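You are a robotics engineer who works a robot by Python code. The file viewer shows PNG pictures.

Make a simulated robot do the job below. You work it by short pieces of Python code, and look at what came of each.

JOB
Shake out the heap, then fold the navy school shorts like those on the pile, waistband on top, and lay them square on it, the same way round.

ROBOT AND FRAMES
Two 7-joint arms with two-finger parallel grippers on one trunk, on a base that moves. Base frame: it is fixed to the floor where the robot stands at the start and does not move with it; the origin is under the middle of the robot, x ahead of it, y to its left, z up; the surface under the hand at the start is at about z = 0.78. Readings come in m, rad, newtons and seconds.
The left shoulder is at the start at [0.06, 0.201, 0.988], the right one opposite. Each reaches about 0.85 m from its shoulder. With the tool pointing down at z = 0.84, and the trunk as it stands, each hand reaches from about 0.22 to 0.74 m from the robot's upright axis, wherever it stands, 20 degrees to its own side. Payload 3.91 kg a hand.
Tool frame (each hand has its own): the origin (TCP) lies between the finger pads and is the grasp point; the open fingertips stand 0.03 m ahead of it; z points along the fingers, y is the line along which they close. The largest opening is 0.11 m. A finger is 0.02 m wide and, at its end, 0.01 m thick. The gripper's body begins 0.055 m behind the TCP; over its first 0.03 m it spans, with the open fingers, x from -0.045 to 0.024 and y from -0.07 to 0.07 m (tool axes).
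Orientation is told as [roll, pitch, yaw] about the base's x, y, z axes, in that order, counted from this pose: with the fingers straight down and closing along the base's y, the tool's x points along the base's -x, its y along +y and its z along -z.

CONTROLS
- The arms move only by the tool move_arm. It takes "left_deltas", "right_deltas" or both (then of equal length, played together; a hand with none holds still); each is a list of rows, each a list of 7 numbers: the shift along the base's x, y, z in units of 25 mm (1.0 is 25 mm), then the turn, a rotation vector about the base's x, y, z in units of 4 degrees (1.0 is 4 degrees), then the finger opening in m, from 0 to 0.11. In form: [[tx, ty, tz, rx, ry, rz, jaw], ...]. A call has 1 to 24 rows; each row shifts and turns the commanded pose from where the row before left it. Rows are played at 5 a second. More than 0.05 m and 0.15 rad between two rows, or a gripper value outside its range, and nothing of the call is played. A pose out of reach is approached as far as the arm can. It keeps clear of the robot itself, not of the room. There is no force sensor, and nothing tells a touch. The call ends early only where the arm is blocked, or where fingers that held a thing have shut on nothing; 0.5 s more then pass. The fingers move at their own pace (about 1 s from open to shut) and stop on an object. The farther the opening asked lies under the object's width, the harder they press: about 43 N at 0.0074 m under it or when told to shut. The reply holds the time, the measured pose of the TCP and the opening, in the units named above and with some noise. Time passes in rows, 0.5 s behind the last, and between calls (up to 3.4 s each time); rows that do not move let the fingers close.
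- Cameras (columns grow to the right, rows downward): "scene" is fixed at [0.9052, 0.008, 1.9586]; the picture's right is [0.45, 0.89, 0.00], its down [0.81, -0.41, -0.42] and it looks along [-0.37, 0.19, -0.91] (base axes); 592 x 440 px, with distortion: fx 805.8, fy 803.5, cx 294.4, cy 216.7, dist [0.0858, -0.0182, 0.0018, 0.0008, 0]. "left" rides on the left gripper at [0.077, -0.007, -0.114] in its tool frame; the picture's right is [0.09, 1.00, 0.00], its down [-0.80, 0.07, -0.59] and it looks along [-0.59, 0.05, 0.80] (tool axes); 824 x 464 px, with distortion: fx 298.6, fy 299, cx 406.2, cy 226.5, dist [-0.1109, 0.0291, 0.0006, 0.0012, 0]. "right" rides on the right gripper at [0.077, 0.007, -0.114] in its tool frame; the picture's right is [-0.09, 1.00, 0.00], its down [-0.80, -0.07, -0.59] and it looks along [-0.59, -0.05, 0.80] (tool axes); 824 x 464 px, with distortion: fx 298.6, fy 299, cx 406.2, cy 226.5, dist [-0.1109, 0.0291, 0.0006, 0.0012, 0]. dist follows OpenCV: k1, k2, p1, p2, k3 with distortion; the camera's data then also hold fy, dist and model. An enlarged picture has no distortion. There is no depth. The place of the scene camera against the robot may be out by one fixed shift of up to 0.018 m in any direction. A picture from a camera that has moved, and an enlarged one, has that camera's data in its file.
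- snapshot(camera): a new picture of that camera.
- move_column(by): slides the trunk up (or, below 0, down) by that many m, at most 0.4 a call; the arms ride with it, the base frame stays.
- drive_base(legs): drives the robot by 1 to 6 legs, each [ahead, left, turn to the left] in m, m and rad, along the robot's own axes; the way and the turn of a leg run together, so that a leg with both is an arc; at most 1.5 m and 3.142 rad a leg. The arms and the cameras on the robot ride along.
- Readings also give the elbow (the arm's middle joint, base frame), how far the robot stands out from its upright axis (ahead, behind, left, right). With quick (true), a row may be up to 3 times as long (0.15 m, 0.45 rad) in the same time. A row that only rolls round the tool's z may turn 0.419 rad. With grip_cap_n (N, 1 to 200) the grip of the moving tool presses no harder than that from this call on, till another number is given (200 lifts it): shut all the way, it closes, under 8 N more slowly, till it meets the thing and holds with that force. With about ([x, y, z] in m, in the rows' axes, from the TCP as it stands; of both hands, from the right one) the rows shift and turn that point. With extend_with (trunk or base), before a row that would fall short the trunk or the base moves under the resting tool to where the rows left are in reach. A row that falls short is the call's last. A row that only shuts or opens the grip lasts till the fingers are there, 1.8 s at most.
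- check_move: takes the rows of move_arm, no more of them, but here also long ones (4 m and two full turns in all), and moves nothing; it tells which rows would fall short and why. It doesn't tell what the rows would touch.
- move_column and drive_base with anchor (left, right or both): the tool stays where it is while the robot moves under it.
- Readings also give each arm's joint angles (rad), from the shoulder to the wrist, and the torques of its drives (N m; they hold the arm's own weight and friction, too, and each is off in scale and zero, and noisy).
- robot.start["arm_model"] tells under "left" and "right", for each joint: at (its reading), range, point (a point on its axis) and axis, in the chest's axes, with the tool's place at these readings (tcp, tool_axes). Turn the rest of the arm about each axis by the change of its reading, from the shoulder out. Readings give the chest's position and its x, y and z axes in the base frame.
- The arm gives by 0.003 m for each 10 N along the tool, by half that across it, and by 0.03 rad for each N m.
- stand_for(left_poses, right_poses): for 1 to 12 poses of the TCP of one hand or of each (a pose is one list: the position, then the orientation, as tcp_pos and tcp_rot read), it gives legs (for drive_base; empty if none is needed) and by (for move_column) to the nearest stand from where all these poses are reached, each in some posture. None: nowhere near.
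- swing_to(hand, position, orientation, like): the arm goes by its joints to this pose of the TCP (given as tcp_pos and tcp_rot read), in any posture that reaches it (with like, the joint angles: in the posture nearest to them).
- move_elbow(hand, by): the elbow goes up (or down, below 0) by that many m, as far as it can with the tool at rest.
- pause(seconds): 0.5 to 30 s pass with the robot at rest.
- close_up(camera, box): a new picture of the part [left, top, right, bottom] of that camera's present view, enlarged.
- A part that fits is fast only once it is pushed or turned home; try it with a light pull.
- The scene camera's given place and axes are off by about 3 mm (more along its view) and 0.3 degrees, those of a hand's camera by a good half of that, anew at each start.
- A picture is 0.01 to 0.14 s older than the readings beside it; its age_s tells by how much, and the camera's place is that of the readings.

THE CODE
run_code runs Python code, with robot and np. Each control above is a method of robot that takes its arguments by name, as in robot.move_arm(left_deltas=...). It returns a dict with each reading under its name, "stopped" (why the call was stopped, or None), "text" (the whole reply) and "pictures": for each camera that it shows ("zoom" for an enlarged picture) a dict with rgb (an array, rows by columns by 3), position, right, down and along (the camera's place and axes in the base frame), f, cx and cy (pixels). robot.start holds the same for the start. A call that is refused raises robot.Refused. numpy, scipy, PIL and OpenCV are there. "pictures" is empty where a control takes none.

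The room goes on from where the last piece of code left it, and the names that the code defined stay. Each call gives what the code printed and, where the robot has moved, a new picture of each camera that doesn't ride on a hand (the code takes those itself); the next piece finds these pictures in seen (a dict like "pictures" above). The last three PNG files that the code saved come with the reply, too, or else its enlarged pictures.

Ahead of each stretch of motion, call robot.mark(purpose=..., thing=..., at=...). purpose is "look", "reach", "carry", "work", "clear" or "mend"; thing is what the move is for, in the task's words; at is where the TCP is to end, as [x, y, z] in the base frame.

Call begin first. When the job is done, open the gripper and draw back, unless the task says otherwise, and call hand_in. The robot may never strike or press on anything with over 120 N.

Request:
begin()

```text
The code runs in /workdir/runs/start0.
t: 0.0
left_tcp_pos: [0.3637, 0.2584, 1.1169]
left_tcp_rot: [0.0, -0.002, 0.003]
left_opening: 0.11
left_joint angles: [-0.122, -0.012, 0.079, 1.595, -0.342, 1.625, 0.197]
left_joint torques: [-2.78, -4.12, 2.46, -6.7, 0.02, 0.11, 0.04]
left_elbow: [0.056, 0.318, 1.305]
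right_tcp_pos: [0.4412, -0.0615, 1.0372]
right_tcp_rot: [-0.002, 0.002, 0.0]
right_opening: 0.11
right_joint angles: [-0.489, 0.45, 0.049, 1.489, -0.326, 1.396, 0.621]
right_joint torques: [-6.18, -13.48, 2.67, -6.59, -0.21, -0.14, 0.04]
right_elbow: [0.19, -0.241, 1.297]
trunk travel left (down, up): [-0.432, 0.158]
robot x, y, heading: [-0.0012, -0.001, 0.003]
stands out: [0.49, 0.29, 0.39, 0.31]
chest position: [0.0014, 0.0005, 0.9874]
chest axes: [[1.0, 0.0, -0.0014], [0.0, 1.0, -0.0005], [0.0014, 0.0005, 1.0]]
at 0 s; pictures: scene
```

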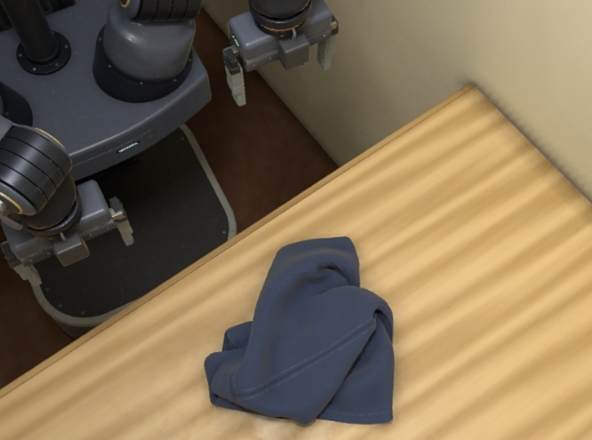

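```python
from PIL import Image
import cv2, json
print(robot.start.keys())
print(robot.start['arm_model'])
def save(p,name):
    Image.fromarray(np.asarray(p['rgb']).astype(np.uint8)).save(name)
P={}
for c in ['left','right','scene']:
    r=robot.snapshot(camera=c)
    p=r['pictures'][c]; P[c]=p
    print(c,{k:v for k,v in p.items() if k!='rgb'})
    save(p,c+'0.png')
```

```text
dict_keys(['stopped', 'text', 't', 'left_tcp_pos', 'left_tcp_rot', 'left_opening', 'left_joint angles', 'left_joint torques', 'left_elbow', 'right_tcp_pos', 'right_tcp_rot', 'right_opening', 'right_joint angles', 'right_joint torques', 'right_elbow', 'trunk travel left (down, up)', 'robot x, y, heading', 'stands out', 'chest position', 'chest axes', 'pictures', 'arm_model'])
{'left': {'at': [-0.12165, -0.01274, 0.07941, 1.59575, -0.34261, 1.62473, 0.19705], 'range': [[-2.25147, 2.25147], [-1.46608, 2.05949], [-2.56563, 2.56563], [0.03491, 2.6529], [-2.86234, 2.86234], [-2.00713, 2.00713], [-3.00197, 3.00197]], 'point': [[0.0588, 0.1458, -0.1508], [0.0586, 0.2009, 0.0004], [0.0572, 0.2358, 0.0956], [0.0539, 0.3172, 0.3178], [0.1517, 0.298, 0.3236], [0.3596, 0.2573, 0.3359], [0.3599, 0.2574, 0.2659]], 'axis': [[-0.0013, 0.3425, 0.9395], [0.1218, 0.9326, -0.3398], [0.0139, -0.3439, -0.9389], [0.2002, 0.9209, -0.3343], [-0.9797, 0.1918, -0.0583], [0.1921, 0.9814, 0.001], [-0.0045, -0.0002, 1.0]], 'slides': [False, False, False, False, False, False, False], 'tcp': [0.3605, 0.2574, 0.1309], 'tool_axes': [[-1.0, -0.0037, -0.0045], [-0.0037, 1.0, 0.0002], [0.0045, 0.0002, -1.0]]}, 'right': {'at': [-0.48817, 0.45064, 0.04852, 1.48877, -0.32673, 1.39696, 0.62186], 'range': [[-2.25147, 2.25147], [-1.46608, 2.05949], [-2.56563, 2.56563], [0.03491, 2.6529], [-2.86234, 2.86234], [-2.00713, 2.00713], [-3.00197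, 3.00197]], 'point': [[0.0588, -0.1466, -0.1509], [0.0586, -0.2019, 0.0002], [0.0975, -0.2137, 0.0931], [0.1882, -0.2415, 0.3099], [0.2681, -0.1841, 0.2927], [0.4379, -0.0623, 0.2562], [0.438, -0.0624, 0.1862]], 'axis': [[0.0013, 0.3433, -0.9392], [-0.4695, 0.8295, 0.3026], [0.3834, -0.1172, 0.9161], [-0.5075, 0.802, 0.315], [0.8005, 0.5741, -0.1721], [-0.583, 0.8125, -0.0012], [0.0013, -0.0005, -1.0]], 'slides': [False, False, False, False, False, False, False], 'tcp': [0.4382, -0.0624, 0.0512], 'tool_axes': [[-1.0, -0.0005, -0.0013], [-0.0005, 1.0, -0.0005], [0.0013, -0.0005, -1.0]]}}
left {'position': array([0.2861, 0.251 , 1.2314]), 'right': array([-0.0927,  0.9957, -0.0012]), 'down': array([0.7999, 0.0751, 0.5955]), 'along': array([ 0.593 ,  0.0542, -0.8034]), 'f': 298.6, 'cx': 406.2, 'cy': 226.5, 'fy': 299.0, 'dist': array([-0.1109,  0.0291,  0.0006,  0.0012,  0.    ]), 'model': 'radial', 'age_s': 0.024}
right {'position': array([ 0.3644, -0.0541,  1.1515]), 'right': array([ 0.0865,  0.9963, -0.002 ]), 'down': array([ 0.802 , -0.0685,  0.5934]), 'along': array([ 0.591 , -0.0529, -0.8049]), 'f': 298.6, 'cx': 406.2, 'cy': 226.5, 'fy': 299.0, 'dist': array([-0.1109,  0.0291,  0.0006,  0.0012,  0.    ]), 'model': 'radial', 'age_s': 0.029}
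scene {'position': array([0.9052, 0.008 , 1.9586]), 'right': array([0.4473, 0.8944, 0.    ]), 'down': array([ 0.8131, -0.4066, -0.4167]), 'along': array([-0.3727,  0.1864, -0.9091]), 'f': 805.8, 'cx': 294.4, 'cy': 216.7, 'fy': 803.5, 'dist': array([ 0.0858, -0.0182,  0.0018,  0.0008,  0.    ]), 'model': 'radial', 'age_s': 0.085}
at 0 s; pictures: left0.png, right0.png, scene0.png
```

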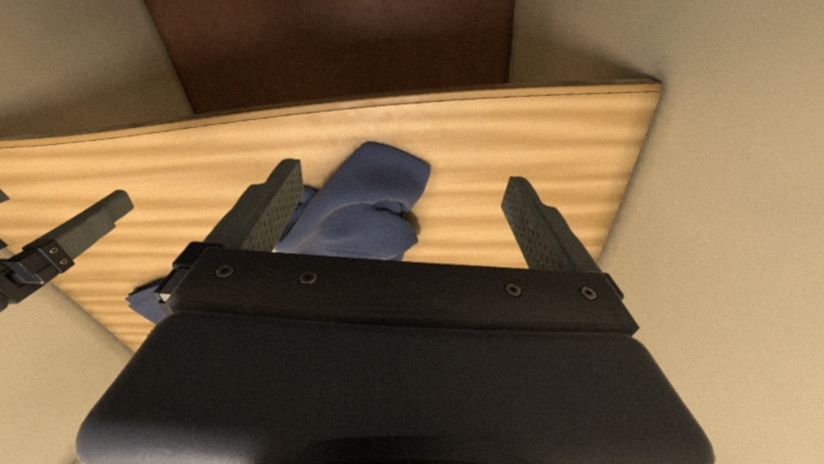

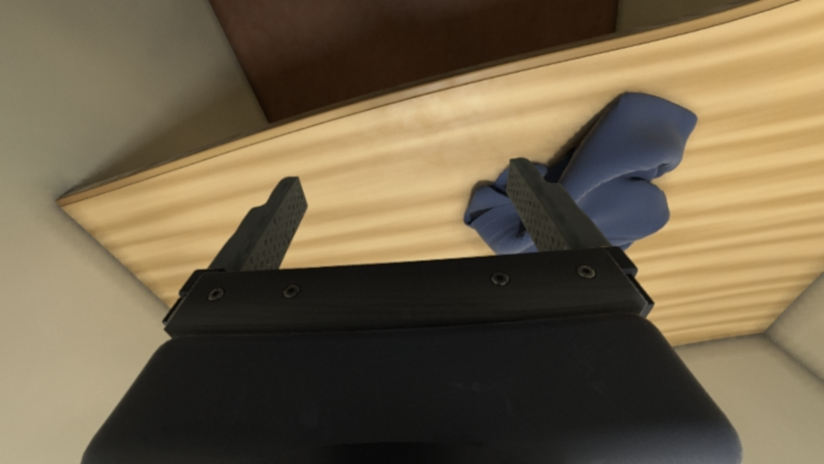

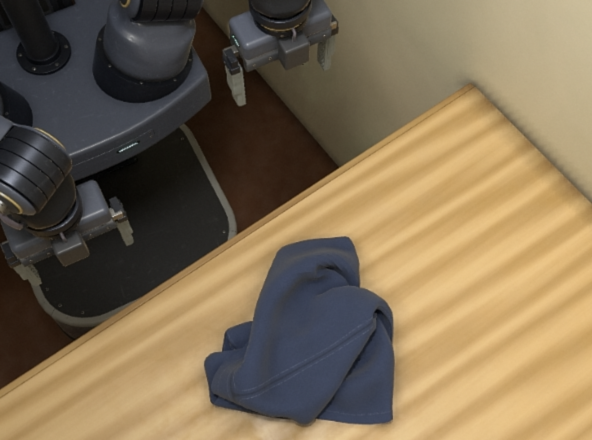

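```python
def K(p):
    return np.array([[p['f'],0,p['cx']],[0,p.get('fy',p['f']),p['cy']],[0,0,1.]])
def Rm(p):
    return np.array([p['right'],p['down'],p['along']],float)
def D(p):
    d=p.get('dist',None)
    return np.zeros(5) if d is None else np.array(d,float)
def ray(p,uv):
    uv=np.array(uv,float).reshape(-1,1,2)
    n=cv2.undistortPointsIter(uv,K(p),D(p),None,None,(cv2.TERM_CRITERIA_COUNT|cv2.TERM_CRITERIA_EPS,50,1e-9)).reshape(-1,2)
    d=np.c_[n,np.ones(len(n))]@Rm(p)
    return d/np.linalg.norm(d,axis=1,keepdims=True)
def unp(p,uv,z=0.78):
    d=ray(p,uv); o=np.array(p['position'])
    return o+d*((z-o[2])/d[:,2])[:,None]
def proj(p,X):
    X=np.array(X,float).reshape(-1,3)
    c=(X-np.array(p['position']))@Rm(p).T
    x=c[:,0]/c[:,2]; y=c[:,1]/c[:,2]; r2=x*x+y*y
    k1,k2,p1,p2,k3=D(p)
    f=1+k1*r2+k2*r2**2+k3*r2**3
    xd=x*f+2*p1*x*y+p2*(r2+2*x*x); yd=y*f+p1*(r2+2*y*y)+2*p2*x*y
    uv=np.c_[p['f']*xd+p['cx'],p.get('fy',p['f'])*yd+p['cy']]
    uv[c[:,2]<=0.01]=-1e4
    return uv
def tri(obs):
    A=np.zeros((3,3));b=np.zeros(3)
    for p,uv in obs:
        d=ray(p,uv)[0];M=np.eye(3)-np.outer(d,d);A+=M;b+=M@np.array(p['position'])
    X=np.linalg.solve(A,b)
    return X,[np.round(proj(p,X)[0]-uv,1) for p,uv in obs]
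def ortho(p,name=None,xr=(0.2,1.2),yr=(-0.8,0.7),z=0.78,res=0.0015,grid=0.1,gain=1.0):
    # top view: up = +x, left = +y
    xs=np.arange(xr[1],xr[0],-res); ys=np.arange(yr[1],yr[0],-res)
    Y,X=np.meshgrid(ys,xs)
    uv=proj(p,np.c_[X.ravel(),Y.ravel(),np.full(X.size,z)]).astype(np.float32)
    im=cv2.remap(np.asarray(p['rgb']).astype(np.uint8),uv[:,0].reshape(X.shape),uv[:,1].reshape(X.shape),cv2.INTER_CUBIC)
    if gain!=1: im=(255*np.clip(im/255.*gain,0,1)).astype(np.uint8)
    im=np.ascontiguousarray(im)
    if grid:
        ov=im.copy()
        for x in np.arange(np.ceil(xr[0]/grid)*grid,xr[1],grid):
            r=int(round((xr[1]-x)/res)); cv2.line(ov,(0,r),(im.shape[1],r),(0,255,0),1)
        for y in np.arange(np.ceil(yr[0]/grid)*grid,yr[1],grid):
            c=int(round((yr[1]-y)/res)); cv2.line(ov,(c,0),(c,im.shape[0]),(0,255,0),1)
        im=cv2.addWeighted(ov,0.3,im,0.7,0)
        for x in np.arange(np.ceil(xr[0]/grid)*grid,xr[1],grid):
            r=int(round((xr[1]-x)/res)); cv2.putText(im,'%.2f'%x,(2,r-2),0,0.4,(255,0,0),1)
        for y in np.arange(np.ceil(yr[0]/grid)*grid,yr[1],grid):
            c=int(round((yr[1]-y)/res)); cv2.putText(im,'%.2f'%y,(c+2,12),0,0.4,(255,0,0),1)
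    if name: Image.fromarray(im).save(name)
    return im
ortho(P['left'],'o1.png',xr=(0.2,1.4),yr=(-1.0,0.8),res=0.002)
ortho(P['right'],'o2.png',xr=(0.2,1.4),yr=(-1.0,0.8),res=0.002)
ortho(P['scene'],'o3.png',xr=(0.2,1.4),yr=(-1.0,0.8),res=0.002)
print(tri([(P['left'],(661,83)),(P['scene'],(473,84))]))
print(tri([(P['left'],(367,142)),(P['right'],(626,93)),(P['scene'],(281,247))]))
print(tri([(P['left'],(430,165)),(P['right'],(696,117)),(P['scene'],(350,238))]))
```

```text
(array([0.32227421, 0.65156296, 0.75693568]), [array([-0., -0.]), array([ 0., -0.])])
(array([0.45904061, 0.20621225, 0.78143956]), [array([ 0.8, -0.6]), array([-0.8,  1.8]), array([-0.7, -0.5])])
(array([0.49236228, 0.31140278, 0.77988733]), [array([1.5, 1. ]), array([-2.6,  0.6]), array([-1.1, -1.1])])
at 0 s; pictures: o1.png, o2.png, o3.png
```

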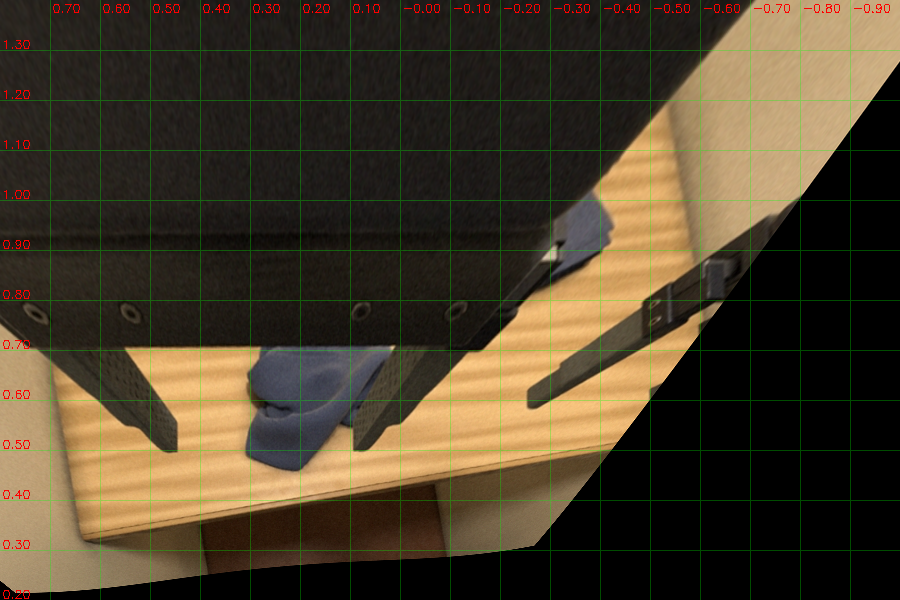

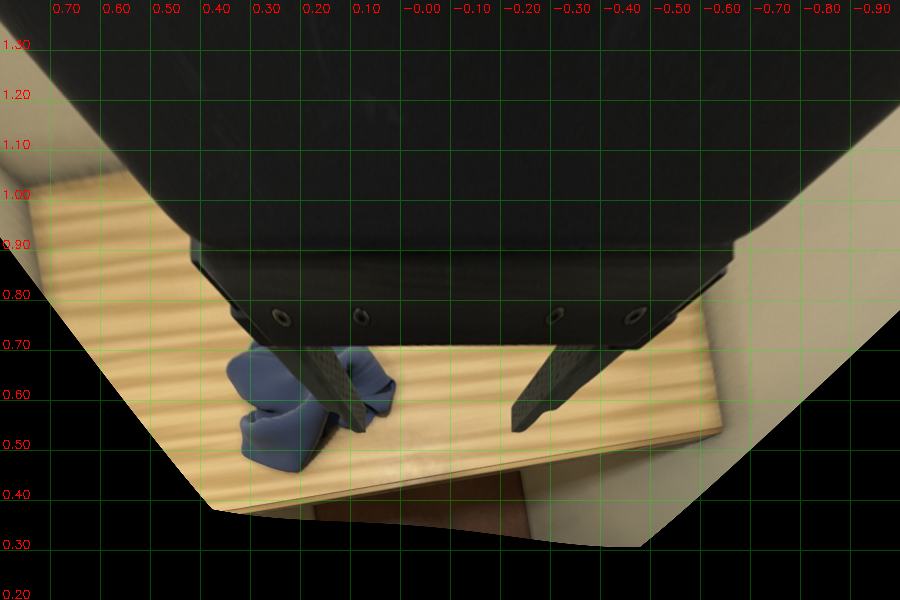

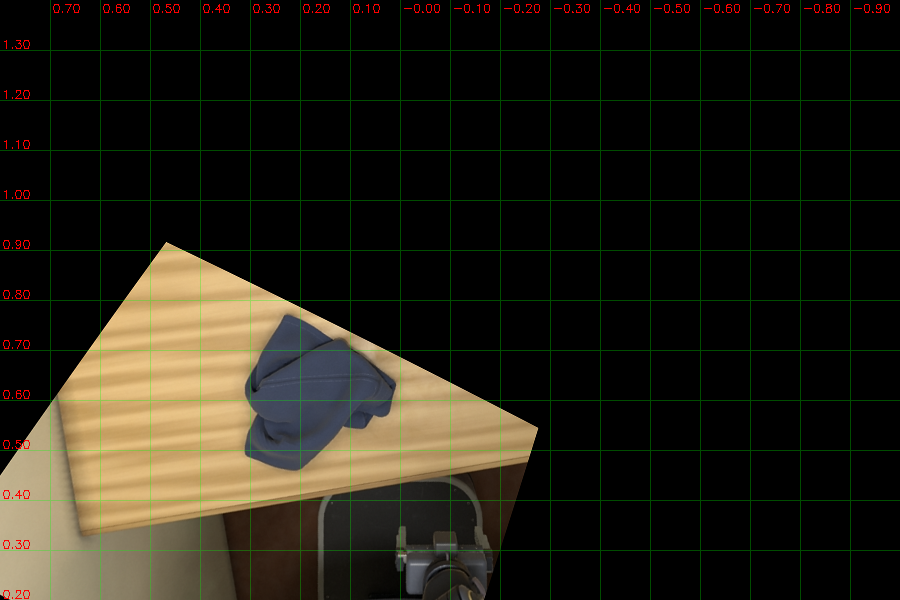

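```python
r=robot.close_up(camera='scene',box=[180,220,420,440]); z=r['pictures']['zoom']; print(z['rgb'].shape,{k:v for k,v in z.items() if k!='rgb'})
Z0=z
def bright(p,g=0.65):
    return (255*(np.asarray(p['rgb'])/255.)**g).astype(np.uint8)
Image.fromarray(bright(z)).save('z1.png')
r=robot.close_up(camera='left',box=[90,240,220,370]); z=r['pictures']['zoom']; Image.fromarray(bright(z)).save('z2.png')
r=robot.close_up(camera='right',box=[440,70,720,280]); z=r['pictures']['zoom']; ZR0=z; Image.fromarray(bright(z)).save('z3.png')
```

```text
(444, 592, 3) {'position': array([0.9052, 0.008 , 1.9586]), 'right': array([0.4473, 0.8944, 0.    ]), 'down': array([ 0.8131, -0.4066, -0.4167]), 'along': array([-0.3727,  0.1864, -0.9091]), 'f': 1634.1, 'cx': 284.7, 'cy': -6.7, 'age_s': 0.085}
at 0 s; pictures: z1.png, z2.png, z3.png
```

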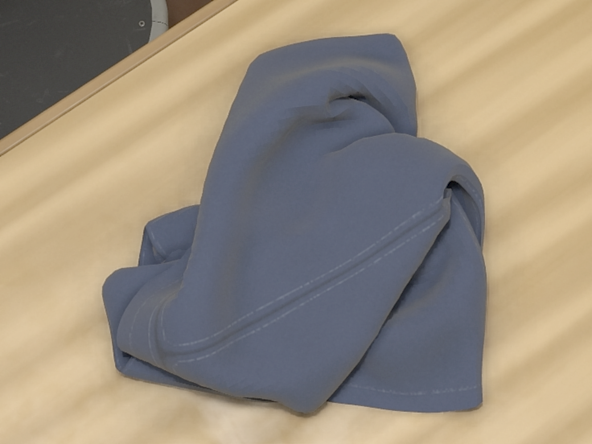

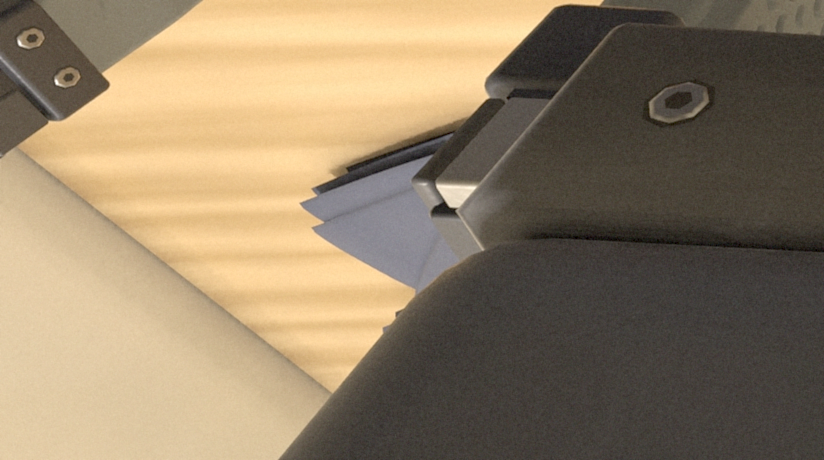

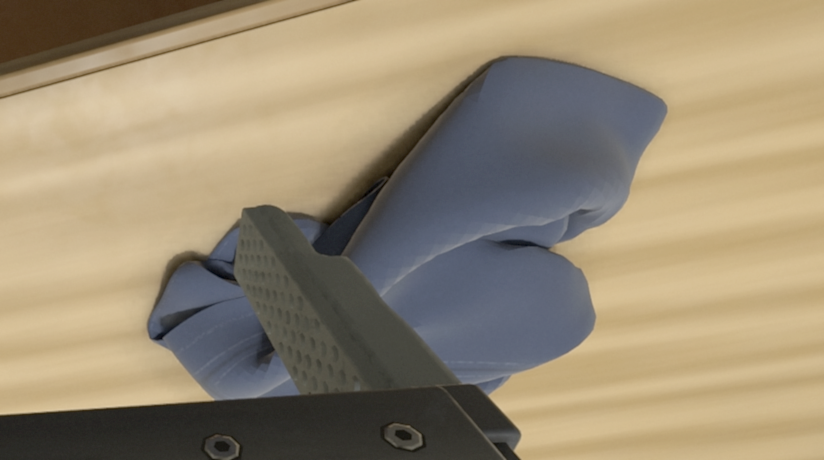

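```python
from scipy.spatial.transform import Rotation as Rot, Slerp
from scipy.interpolate import PchipInterpolator, CubicSpline
R0=np.diag([-1.,1,-1])
S=dict(robot.start)
CMD={}
def rp(r=0,p=0,y=0): return Rot.from_euler('xyz',[r,p,y],degrees=True)
def sync(r=None):
    r=r or S
    for h in ('left','right'):
        CMD[h]=[np.array(r[h+'_tcp_pos'],float),Rot.from_euler('xyz',r[h+'_tcp_rot']),CMD[h][2] if h in CMD else 0.11]
sync()
def show(r=None):
    r=r or S
    for h in ('left','right'):
        print(h,np.round(r[h+'_tcp_pos'],4),np.round(np.degrees(r[h+'_tcp_rot']),1),'open',r[h+'_opening'],'cmd',np.round(CMD[h][0],4),'elbow',r[h+'_elbow'])
    print('t',r['t'],'stopped',r['stopped'],'base',r['robot x, y, heading'],'chest',r['chest position'])
def rows_from(h,poses):
    p,R,j=CMD[h]; rows=[]
    for (p2,R2,j2) in poses:
        rows.append(list((np.array(p2)-p)/0.025)+list((R2*R.inv()).as_rotvec()/np.radians(4))+[float(j2)])
        p,R=np.array(p2,float),R2
    return [[float(x) for x in r] for r in rows]
def ease(n,a=0.25):
    t=np.linspace(0,1,400); v=np.clip(np.minimum(t,1-t)/a,0,1)*0.75+0.25; s=np.r_[0,np.cumsum(v[1:])]; s/=s[-1]
    return np.interp(np.arange(1,n+1)/n,t,s)
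def curve(h,wps,knots=None):
    w=[CMD[h]]+[list(x) for x in wps]
    for i in range(1,len(w)):
        while len(w[i])<3: w[i].append(None)
        for k in range(3):
            if w[i][k] is None: w[i][k]=w[i-1][k]
    Ps=np.array([x[0] for x in w],float)
    if knots is None:
        d=[max(np.linalg.norm(Ps[i+1]-Ps[i])/0.05,(w[i+1][1]*w[i][1].inv()).magnitude()/0.15,1e-3) for i in range(len(w)-1)]
        knots=np.r_[0,np.cumsum(d)]; knots/=knots[-1]
    f=PchipInterpolator(knots,Ps); sl=Slerp(knots,Rot.concatenate([x[1] for x in w])); js=[x[2] for x in w]
    return (lambda s:(f(min(s,1)),sl(min(s,1)),float(np.interp(s,knots,js)))),knots
def plan(L=None,R=None,n=None,step=0.04,astep=0.12,knots=None):
    cs={}
    for h,w in (('left',L),('right',R)):
        if w is not None:
            cs[h],kn=curve(h,w,knots)
    for m in ([n] if n else range(1,200)):
        out={h:[c(s) for s in ease(m)] for h,c in cs.items()}
        ok=True
        for h in out:
            rw=np.array(rows_from(h,out[h]))
            if np.linalg.norm(rw[:,:3],axis=1).max()*0.025>step or np.linalg.norm(rw[:,3:6],axis=1).max()*np.radians(4)>astep: ok=False
        if ok or n: return out
def check(out):
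    n=len(next(iter(out.values())))
    idx=sorted(set(np.round(np.linspace(0,n-1,min(n,24))).astype(int)))
    r=robot.check_move(**{h+'_deltas':rows_from(h,[out[h][i] for i in idx]) for h in out})
    print(r['text']); return r
def play(out,**kw):
    global S
    n=len(next(iter(out.values())))
    nch=int(np.ceil(n/24)); b=np.round(np.linspace(0,n,nch+1)).astype(int)
    for i in range(nch):
        args={h+'_deltas':rows_from(h,out[h][b[i]:b[i+1]]) for h in out}
        r=robot.move_arm(**args,**kw); S=r
        for h in out:
            e=out[h][b[i+1]-1]; CMD[h]=[np.array(e[0],float),e[1],e[2]]
        if r['stopped']:
            print('STOPPED',r['text']); sync(r); return r
    return r
def snap(c,name=None,g=0.75):
    p=robot.snapshot(camera=c)['pictures'][c]
    if name: Image.fromarray(bright(p,g)).save(name)
    return p
def zoom(c,box,name=None,g=0.65):
    p=robot.close_up(camera=c,box=[int(b) for b in box])['pictures']['zoom']
    if name: Image.fromarray(bright(p,g)).save(name)
    return p
o=plan(R=[((0.70,-0.22,1.12),rp(0,-27,-10))])
print(len(o['right'])); check(o)
robot.mark(purpose='look',thing='the pile of folded shorts',at=[0.70,-0.22,1.12])
r=play(o); show(); print(r['text'])
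PR1=snap('right','r1.png')
ortho(PR1,'o1.png',xr=(0.6,1.3),yr=(-0.7,0.1),res=0.001,z=0.80)
```

```text
10
every row is in reach
left [0.3634 0.2582 1.1173] [-0.1  0.   0.2] open 0.11 cmd [0.3637 0.2584 1.1169] elbow [0.055, 0.318, 1.305]
right [ 0.7003 -0.22    1.1202] [  0.1 -26.8 -10.1] open 0.11 cmd [ 0.7  -0.22  1.12] elbow [0.309, -0.229, 1.215]
t 2.5 stopped None base [-0.0012, -0.001, 0.003] chest [0.002, 0.0002, 0.9874]
t: 2.5
left_tcp_pos: [0.3634, 0.2582, 1.1173]
left_tcp_rot: [-0.002, 0.0, 0.003]
left_opening: 0.11
left_joint angles: [-0.122, -0.016, 0.08, 1.597, -0.342, 1.627, 0.197]
left_joint torques: [-2.76, -4.37, 2.43, -6.71, 0.02, 0.16, 0.01]
left_elbow: [0.055, 0.318, 1.305]
right_tcp_pos: [0.7003, -0.22, 1.1202]
right_tcp_rot: [0.002, -0.468, -0.176]
right_opening: 0.11
right_joint angles: [-0.206, 0.852, -0.058, 0.475, -0.429, 1.407, 0.25]
right_joint torques: [-10.14, -21.58, 1.12, -6.72, -0.42, -0.53, 0.09]
right_elbow: [0.309, -0.229, 1.215]
right joints allow a turn about the tool's z of: [2.793, -3.316]
trunk travel left (down, up): [-0.432, 0.158]
robot x, y, heading: [-0.0012, -0.001, 0.003]
stands out: [0.73, 0.29, 0.39, 0.29]
chest position: [0.002, 0.0002, 0.9874]
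chest axes: [[1.0, 0.0, -0.002], [0.0, 1.0, -0.0002], [0.002, 0.0002, 1.0]]
at 2 s; pictures: scene, r1.png, o1.png
```

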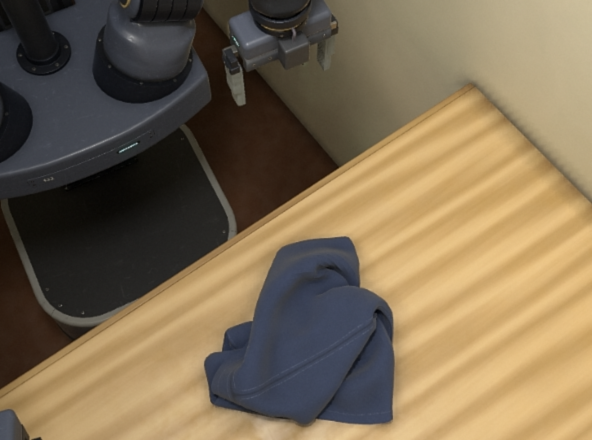

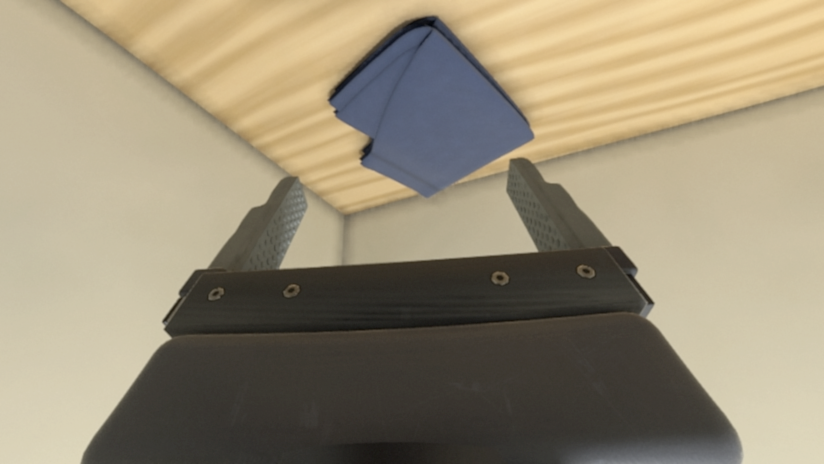

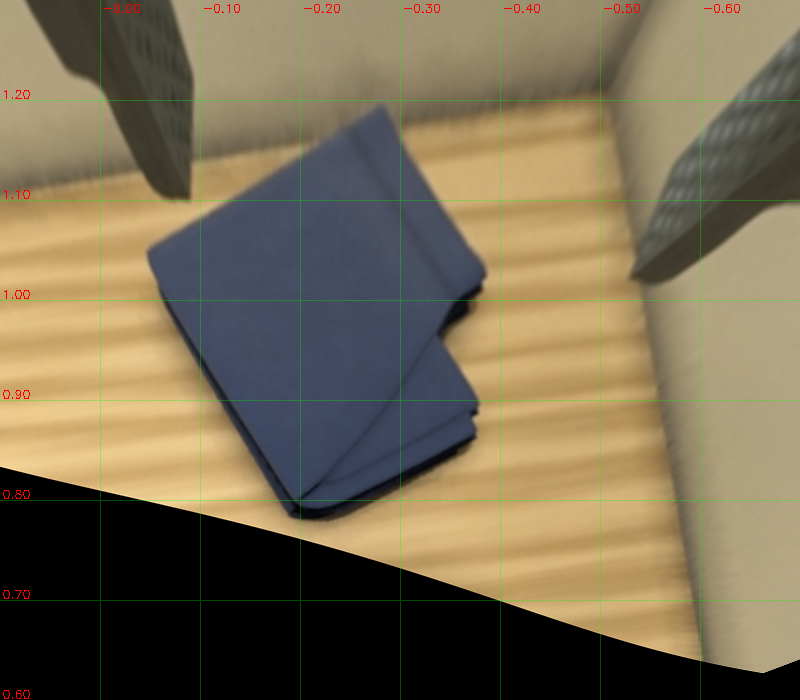

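```python
ZP1=zoom('right',[300,5,560,205],'z1.png',0.55)
ZP2=zoom('right',[315,60,435,180],'z2.png',0.5)
ZP3=zoom('right',[370,5,540,125],'z3.png',0.5)
```

```text
at 2 s; pictures: z1.png, z2.png, z3.png
```

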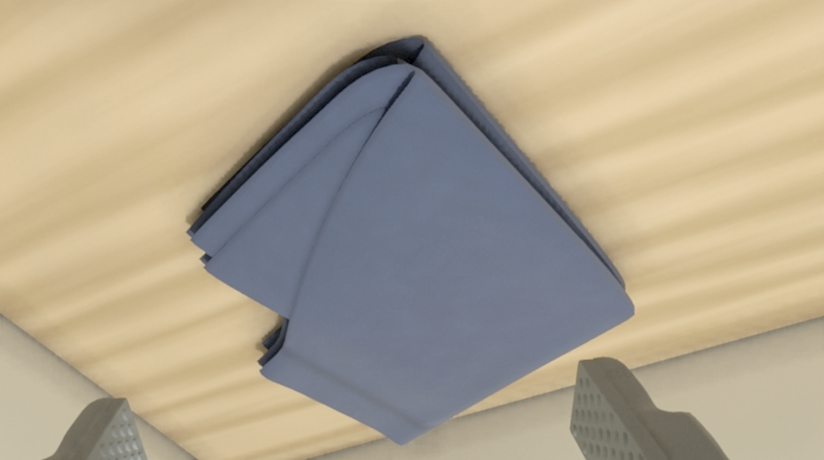

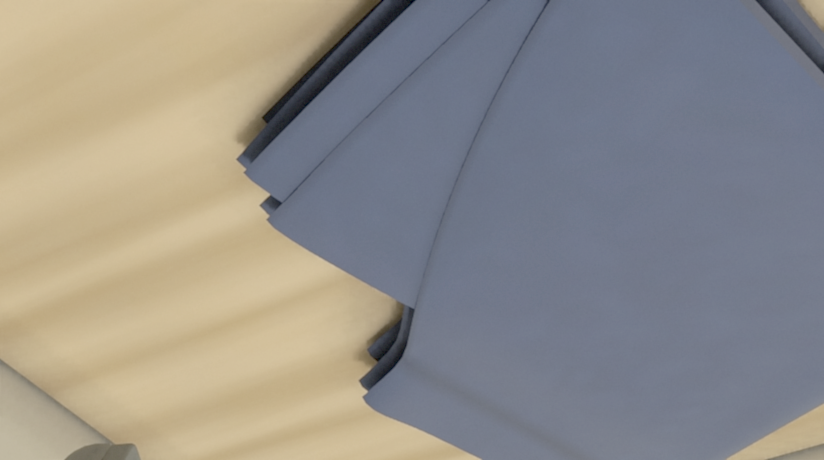

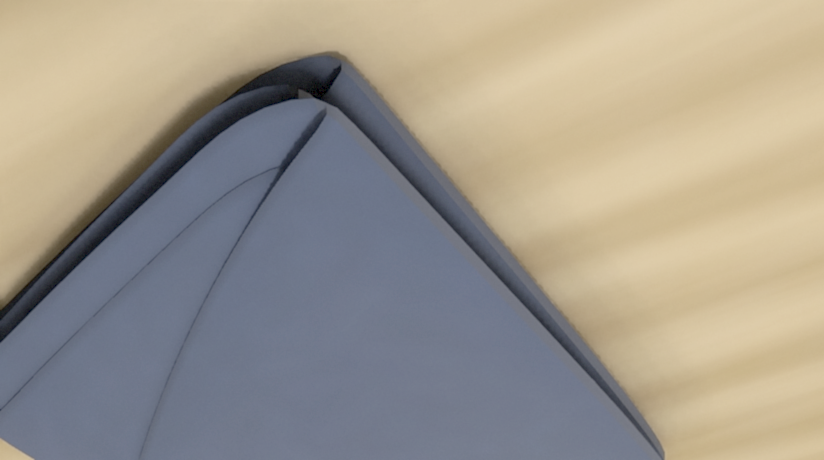

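```python
ZL1=zoom('left',[115,270,195,330],'z2.png',0.55)
print(tri([(P['left'],(661,83)),(P['scene'],(473,84))]))
ortho(ZP1,'o1.png',xr=(0.7,1.2),yr=(-0.45,0.05),res=0.0006,z=0.83,grid=0.05,gain=1.3)
```

```text
(array([0.32227421, 0.65156296, 0.75693568]), [array([-0., -0.]), array([ 0., -0.])])
at 2 s; pictures: z2.png, o1.png
```

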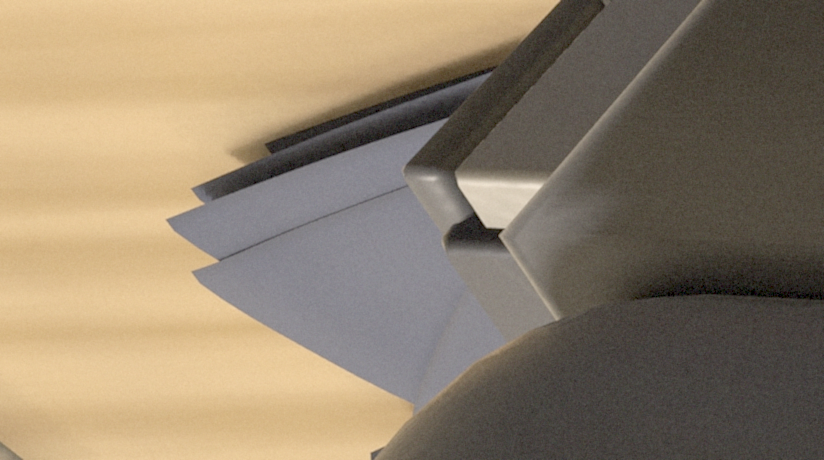

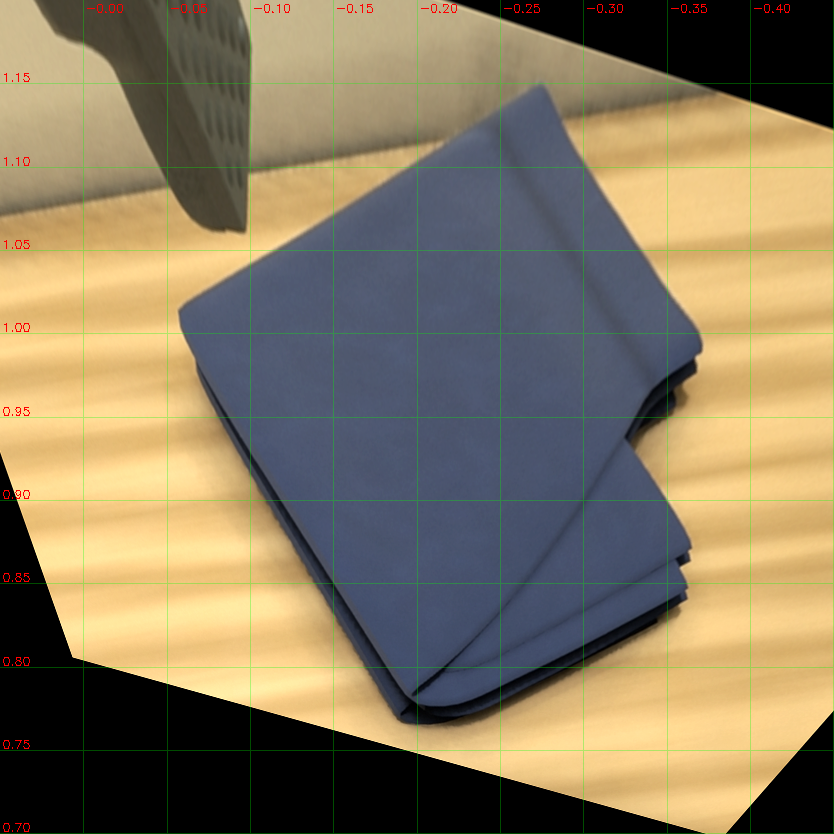

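```python
for a,b in [((192,271),(268,219)),((167,219),(245,172)),((192,188),(237,160)),((266,144),(263,119))]:
    print(tri([(ZL1,a),(ZP2,b)]))
for zz in (0.76,0.77,0.78):
    print(zz,unp(P['left'],[(661,83)],zz),unp(P['right'],[(58,203)],zz),unp(PR1,[(345,214)],zz),unp(P['right'],[(767,333)],zz),unp(P['scene'],[(473,84)],zz))
zoom('left',[240,110,460,280],'z1.png',0.55)
zoom('scene',[190,310,310,430],'z2.png',0.5)
zoom('scene',[290,260,410,380],'z3.png',0.5)
```

```text
(array([ 0.88377205, -0.36855279,  0.81868456]), [array([-5.2, -7.5]), array([5.4, 5. ])])
(array([ 0.86123106, -0.36764151,  0.81571565]), [array([-6. , -7.5]), array([5.9, 5.3])])
(array([ 0.86685399, -0.37573765,  0.79928197]), [array([-5.9, -7.2]), array([5.8, 5.1])])
(array([ 0.8627715 , -0.36287091,  0.7832267 ]), [array([-5.7, -7. ]), array([5.6, 5.1])])
0.76 [[0.32201947 0.64904831 0.76      ]] [[ 0.55031329 -0.67274742  0.76      ]] [[ 1.27051938 -0.53472158  0.76      ]] [[1.0641264  0.80525491 0.76      ]] [[0.3238014  0.64985991 0.76      ]]
0.77 [[0.32125749 0.64060435 0.77      ]] [[ 0.54556455 -0.65694544  0.77      ]] [[ 1.25442576 -0.52669907  0.77      ]] [[1.04625344 0.78330459 0.77      ]] [[0.32865205 0.64450483 0.77      ]]
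0.78 [[0.32049552 0.63216039 0.78      ]] [[ 0.5408158  -0.64114346  0.78      ]] [[ 1.23833214 -0.51867656  0.78      ]] [[1.02838048 0.76135428 0.78      ]] [[0.3335027  0.63914975 0.78      ]]
at 2 s; pictures: z1.png, z2.png, z3.png
```

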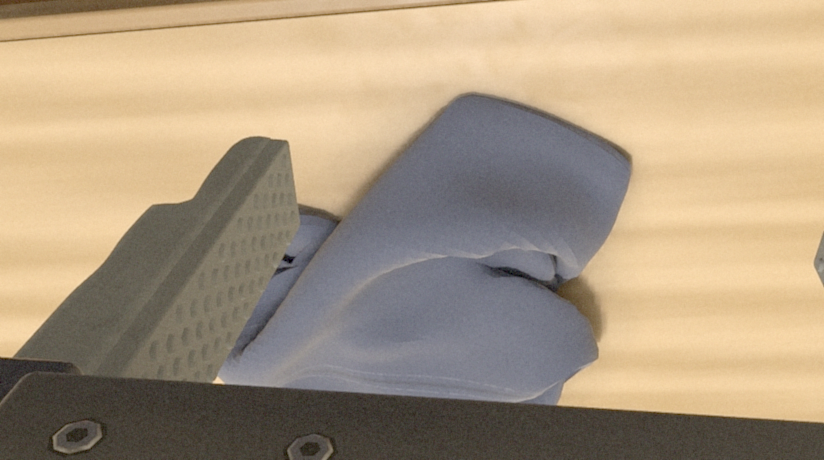

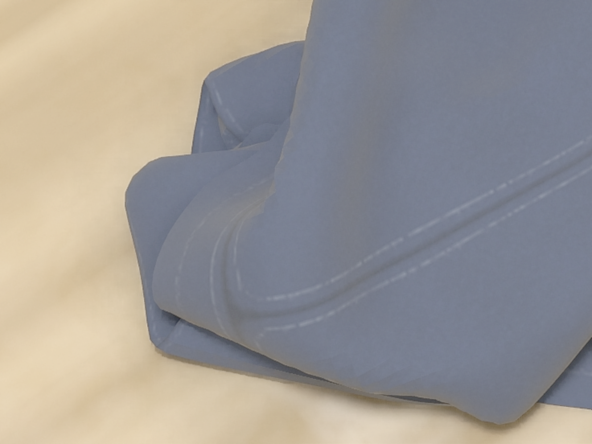

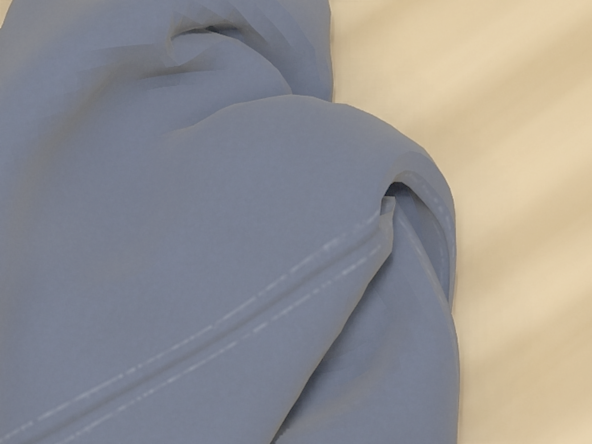

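```python
sc=seen['scene']
for zz in (0.70,0.78,0.84):
    print(zz,np.round(unp(sc,[(125,150),(205,90),(60,180),(130,165)],zz),3).tolist())
for zz in (0.15,0.25,0.35):
    print(zz,np.round(unp(sc,[(234,225),(185,128),(70,325),(5,205),(150,300)],zz),3).tolist())
TH=np.radians(9.8); O=np.array([0.322,0.636,0]); U=np.array([np.cos(TH),np.sin(TH),0]); V=np.array([-np.sin(TH),np.cos(TH),0]); ZZ=np.array([0,0,1.])
def T(u,v,z): return O+u*U+v*V+z*ZZ
def toT(X):
    X=np.array(X,float); return np.stack([(X-O)@U,(X-O)@V,X[...,2]],-1)
RT=Rot.from_euler('z',TH)
def orthoT(p,name=None,ur=(-0.05,0.75),vr=(-1.0,0.0),z=0.78,res=0.0012,grid=0.1,g=0.65):
    us=np.arange(ur[1],ur[0],-res); vs=np.arange(vr[1],vr[0],-res)
    Vv,Uu=np.meshgrid(vs,us)
    X=O+Uu.reshape(-1,1)*U+Vv.reshape(-1,1)*V+z*ZZ
    uv=proj(p,X).astype(np.float32)
    im=cv2.remap(bright(p,g),uv[:,0].reshape(Uu.shape),uv[:,1].reshape(Uu.shape),cv2.INTER_CUBIC)
    if grid:
        ov=im.copy(); gu=np.arange(np.ceil(ur[0]/grid-1e-6)*grid,ur[1],grid); gv=np.arange(np.ceil(vr[0]/grid-1e-6)*grid,vr[1],grid)
        for x in gu:
            r=int(round((ur[1]-x)/res)); cv2.line(ov,(0,r),(im.shape[1],r),(0,255,0),1)
        for y in gv:
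            c=int(round((vr[1]-y)/res)); cv2.line(ov,(c,0),(c,im.shape[0]),(0,255,0),1)
        im=cv2.addWeighted(ov,0.25,im,0.75,0)
        for x in gu: cv2.putText(im,'%.2f'%x,(2,int(round((ur[1]-x)/res))-2),0,0.4,(255,0,0),1)
        for y in gv: cv2.putText(im,'%.2f'%y,(int(round((vr[1]-y)/res))+2,12),0,0.4,(255,0,0),1)
    if name: Image.fromarray(im).save(name)
    return im
orthoT(Z0,'o1.png',ur=(0.0,0.45),vr=(-0.65,-0.25),res=0.0006,grid=0.05,z=0.80,g=0.55)
zoom('scene',[0,0,300,340],'z1.png',0.5)
print(toT([0,0,0]))
```

```text
0.7 [[0.137, 0.055, 0.7], [0.084, 0.234, 0.7], [0.143, -0.068, 0.7], [0.169, 0.052, 0.7]]
0.78 [[0.186, 0.052, 0.78], [0.136, 0.219, 0.78], [0.192, -0.063, 0.78], [0.216, 0.049, 0.78]]
0.84 [[0.223, 0.05, 0.84], [0.176, 0.209, 0.84], [0.228, -0.059, 0.84], [0.251, 0.047, 0.84]]
0.15 [[0.117, 0.236, 0.15], [-0.191, 0.239, 0.15], [0.178, -0.208, 0.15], [-0.184, -0.244, 0.15], [0.205, -0.021, 0.15]]
0.25 [[0.161, 0.223, 0.25], [-0.13, 0.226, 0.25], [0.219, -0.196, 0.25], [-0.124, -0.23, 0.25], [0.244, -0.019, 0.25]]
0.35 [[0.205, 0.211, 0.35], [-0.069, 0.213, 0.35], [0.259, -0.184, 0.35], [-0.063, -0.216, 0.35], [0.282, -0.018, 0.35]]
[-0.42555458 -0.57191196  0.        ]
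at 2 s; pictures: o1.png, z1.png
```

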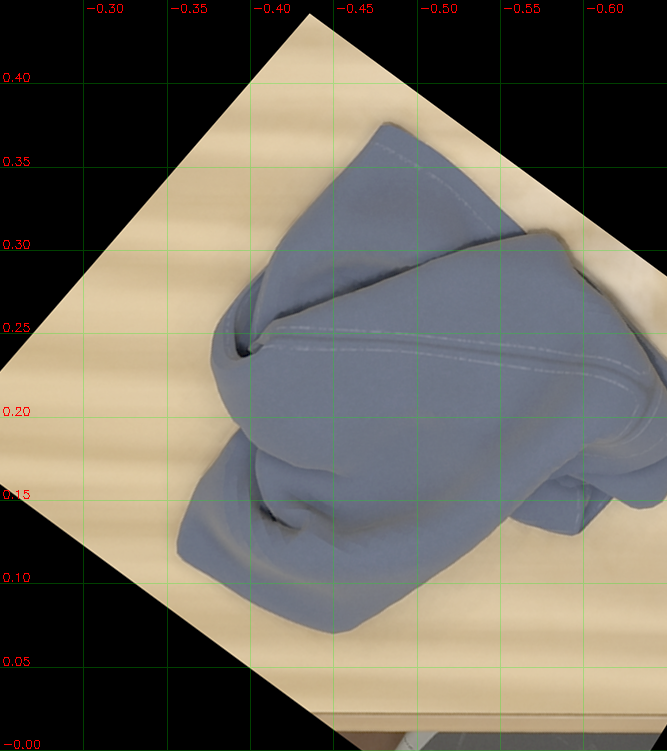

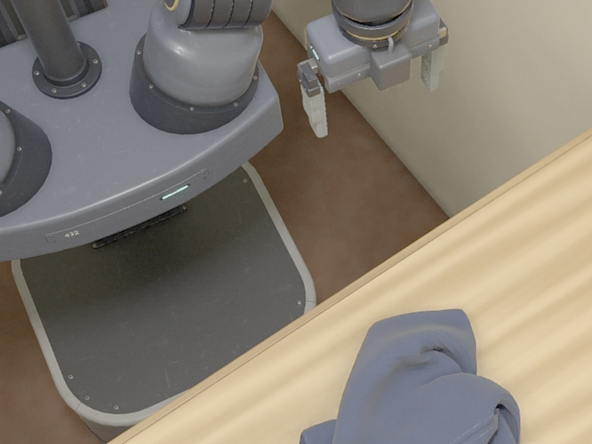

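```python
def drive_to(u,v,head_deg,**kw):
    global S
    x,y,h=S['robot x, y, heading']; g=T(u,v,0); d=np.array([g[0]-x,g[1]-y]); dh=np.radians(head_deg)+TH-h
    # constant-twist leg (arc) that ends at the goal
    c,s=np.cos(h),np.sin(h); dl=np.array([c*d[0]+s*d[1],-s*d[0]+c*d[1]])
    if abs(dh)>1e-4:
        A=np.array([[np.sin(dh),-(1-np.cos(dh))],[1-np.cos(dh),np.sin(dh)]])/dh; dl=np.linalg.solve(A,dl)
    print('leg',dl,dh)
    r=robot.drive_base(legs=[[float(dl[0]),float(dl[1]),float(dh)]],**kw); S=r; sync(r); return r
def showT(r=None):
    r=r or S
    for h in ('left','right'):
        Rr=RT.inv()*Rot.from_euler('xyz',r[h+'_tcp_rot'])
        print(h,'uvz',np.round(toT(r[h+'_tcp_pos']),4),'cmd',np.round(toT(CMD[h][0]),4),'rpy',np.round(Rr.as_euler('xyz',degrees=True),1),'open',r[h+'_opening'],'elbow',np.round(toT(r[h+'_elbow']),2),'q',r[h+'_joint angles'])
    b=r['robot x, y, heading']; print('t',r['t'],'stopped',r['stopped'],'base uv',np.round(toT([b[0],b[1],0])[:2],3),round(np.degrees(b[2]-TH),1),'chest z',r['chest position'][2],'out',r['stands out'])
robot.mark(purpose='reach',thing='the heap of navy shorts',at=list(map(float,T(0.41,-0.70,1.12))))
r=drive_to(-0.29,-0.48,0); showT()
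PR2=snap('right','r1.png'); PL2=snap('left','l1.png')
```

```text
leg [0.12879678 0.103978  ] 0.1680422666954443
left uvz [ 0.0775 -0.2226  1.117 ] cmd [ 0.0775 -0.2226  1.117 ] rpy [-0.1  0.   0.3] open 0.11 elbow [-0.23 -0.16  1.3 ] q [-0.122, -0.014, 0.079, 1.595, -0.342, 1.627, 0.197]
right uvz [ 0.4146 -0.7008  1.1201] cmd [ 0.4146 -0.7008  1.1201] rpy [  0.1 -26.9 -10.1] open 0.11 elbow [ 0.02 -0.71  1.22] q [-0.206, 0.85, -0.058, 0.476, -0.431, 1.405, 0.251]
t 4.5 stopped None base uv [-0.286 -0.482] -0.0 chest z 0.9874 out [0.73, 0.29, 0.39, 0.29]
at 4 s; pictures: scene, r1.png, l1.png
```

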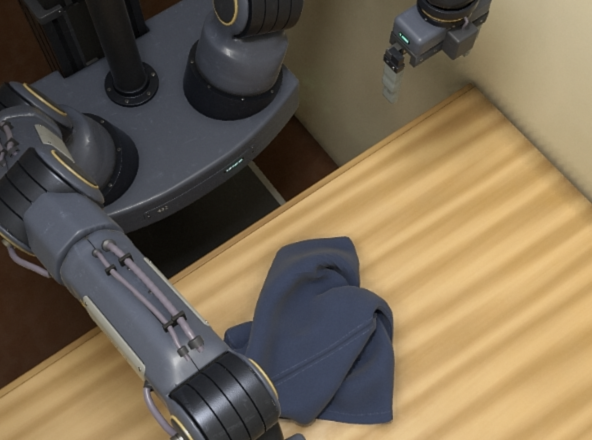

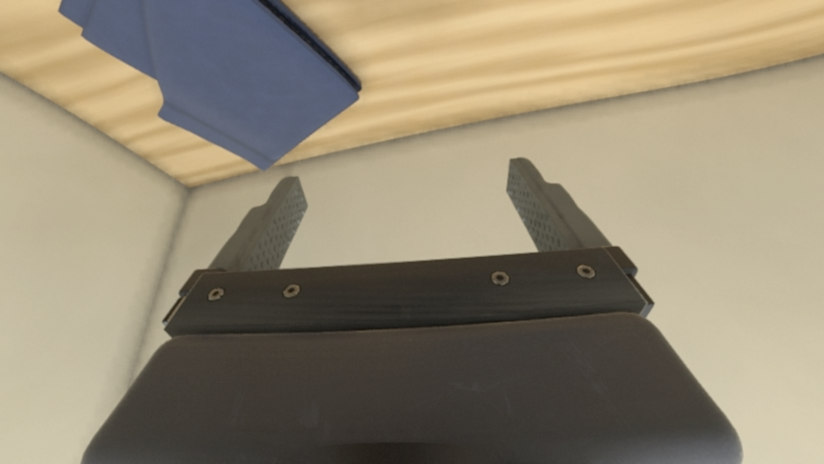

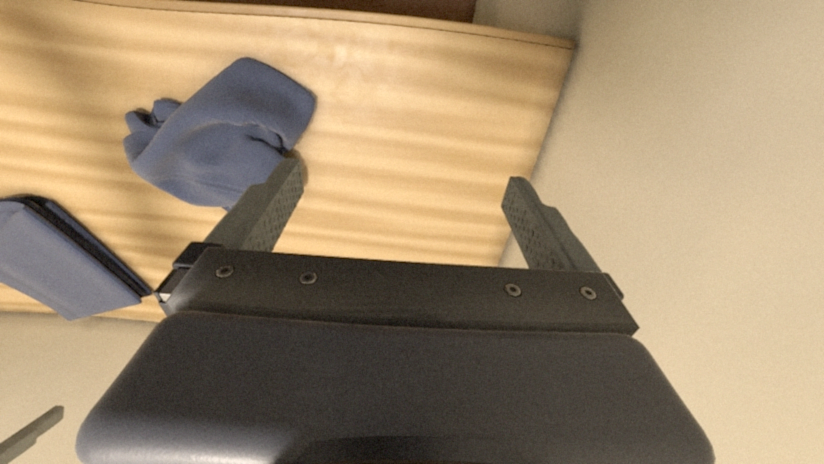

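```python
ZP4=zoom('right',[40,0,380,190],'z1.png',0.55)
ZP5=zoom('left',[0,180,200,330],'z2.png',0.55)
ZH1=zoom('left',[100,45,340,215],'z3.png',0.55)
```

```text
at 4 s; pictures: z1.png, z2.png, z3.png
```

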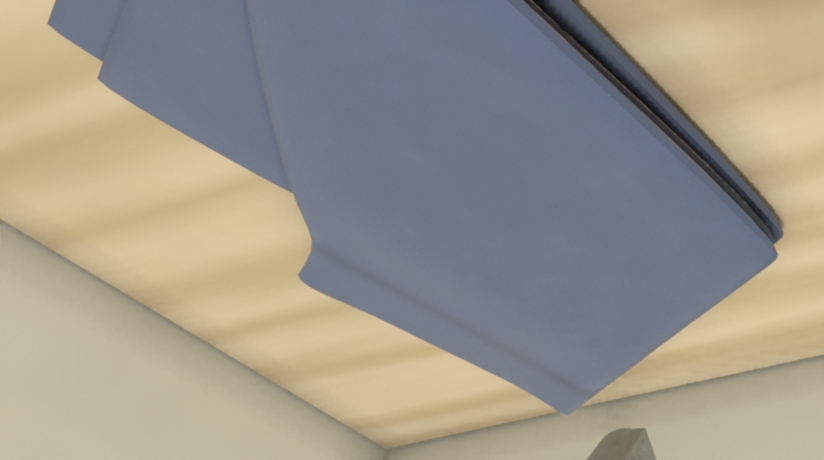

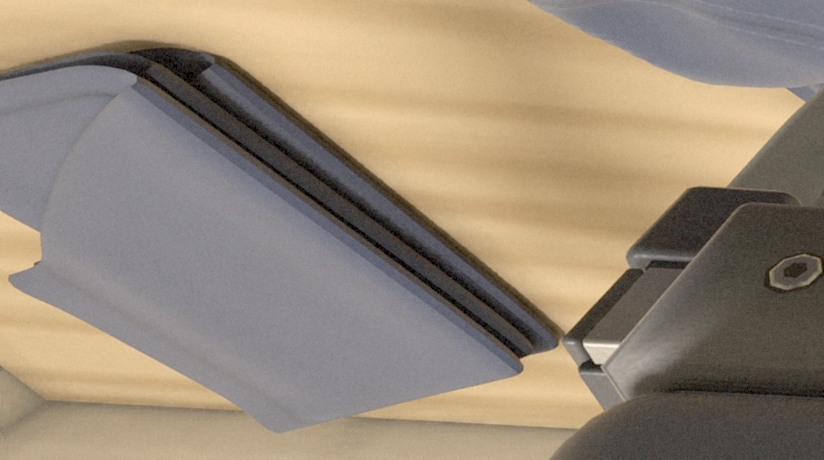

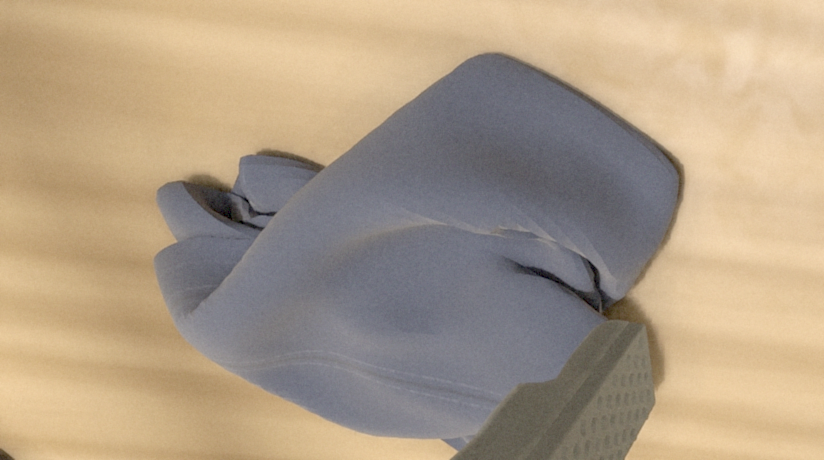

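```python
def triT(obs):
    X,e=tri(obs); return np.round(toT(X),4),[x.tolist() for x in e]
print('B',triT([(ZP1,(402,444)),(ZP4,(568,414)),(ZP5,(280,432))]))
print('E',triT([(ZP1,(260,371)),(ZP4,(299,275)),(ZP5,(9,279))]))
print('A',triT([(ZP1,(634,310)),(ZP4,(777,256)),(ZP5,(522,368))]))
print('C',triT([(ZP1,(414,70)),(ZP5,(137,82))]))
print('hem',triT([(ZP2,(268,219)),(ZP4,(98,78)),(ZL1,(192,271))]))
print('hem2',triT([(ZP2,(245,172)),(ZP4,(48,23)),(ZL1,(167,219))]))
print('far right table corner',triT([(PR1,(345,214)),(ZP4,(387,449)),(ZP5,(47,402))]))
print('near left table corner',triT([(P['left'],(661,83)),(PL2,(577,46))]))
def W(u,v,z,r=0,p=0,y=0,j=None): return (T(u,v,z),RT*rp(r,p,y),j)
o=plan(R=[W(0.17,-0.72,0.99,0,0,35)])
check(o); print(len(o['right']))
```

```text
B (array([ 0.6803, -1.0433,  0.8193]), [[0.5, 2.5], [3.4, 1.2], [-1.6, -5.3]])
E (array([ 0.5001, -1.1113,  0.8217]), [[2.4, 2.6], [5.3, 3.6], [-5.2, -7.6]])
A (array([ 0.5739, -0.7989,  0.8208]), [[-0.3, 3.0], [2.5, -0.1], [-0.7, -3.2]])
C (array([ 0.3206, -0.9   ,  0.8199]), [[2.3, 5.1], [-1.1, -4.6]])
hem (array([ 0.3802, -1.0835,  0.8211]), [[5.5, 3.6], [3.4, 1.1], [-10.7, -6.2]])
hem2 (array([ 0.3584, -1.0789,  0.818 ]), [[6.0, 3.8], [3.4, 1.2], [-11.1, -6.3]])
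far right table corner (array([ 0.7156, -1.2983,  0.7794]), [[0.6, 1.6], [4.1, 0.8], [-2.9, -7.1]])
near left table corner (array([0.0053, 0.0203, 0.7499]), [[-0.7, 0.5], [0.7, -0.6]])
every row is in reach
10
at 4 s; pictures: scene
```

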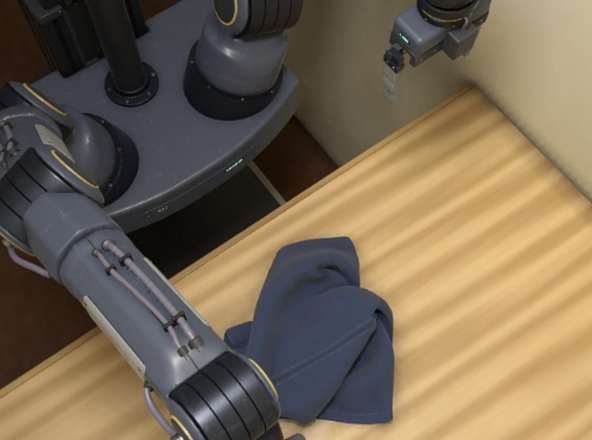

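```python
o=plan(R=[W(0.20,-0.66,0.95,0,0,70)])
check(o); print(len(o['right']))
robot.mark(purpose='reach',thing='waistband of the navy shorts',at=list(map(float,T(0.20,-0.66,0.95))))
play(o); showT()
PR3=snap('right','r1.png',0.6)
uv=proj(PR3,T(0.2,-0.61,0.80))[0]; print(uv)
ZH2=zoom('right',[uv[0]-150,max(0,uv[1]-85),uv[0]+150,uv[1]+85],'z1.png',0.5)
```

```text
every row is in reach
15
left uvz [ 0.0775 -0.2229  1.117 ] cmd [ 0.0775 -0.2226  1.117 ] rpy [-0.1  0.   0.2] open 0.11 elbow [-0.23 -0.16  1.3 ] q [-0.122, -0.012, 0.079, 1.595, -0.342, 1.625, 0.197]
right uvz [ 0.1992 -0.6604  0.9505] cmd [ 0.2  -0.66  0.95] rpy [ 0.2 -0.1 69.9] open 0.11 elbow [-0.07 -0.78  1.27] q [-0.045, 0.487, 0.188, 1.585, -0.461, 1.196, -0.806]
t 8.6 stopped None base uv [-0.286 -0.483] -0.0 chest z 0.9874 out [0.56, 0.29, 0.38, 0.37]
[426.89485854 165.24583464]
at 9 s; pictures: scene, r1.png, z1.png
```

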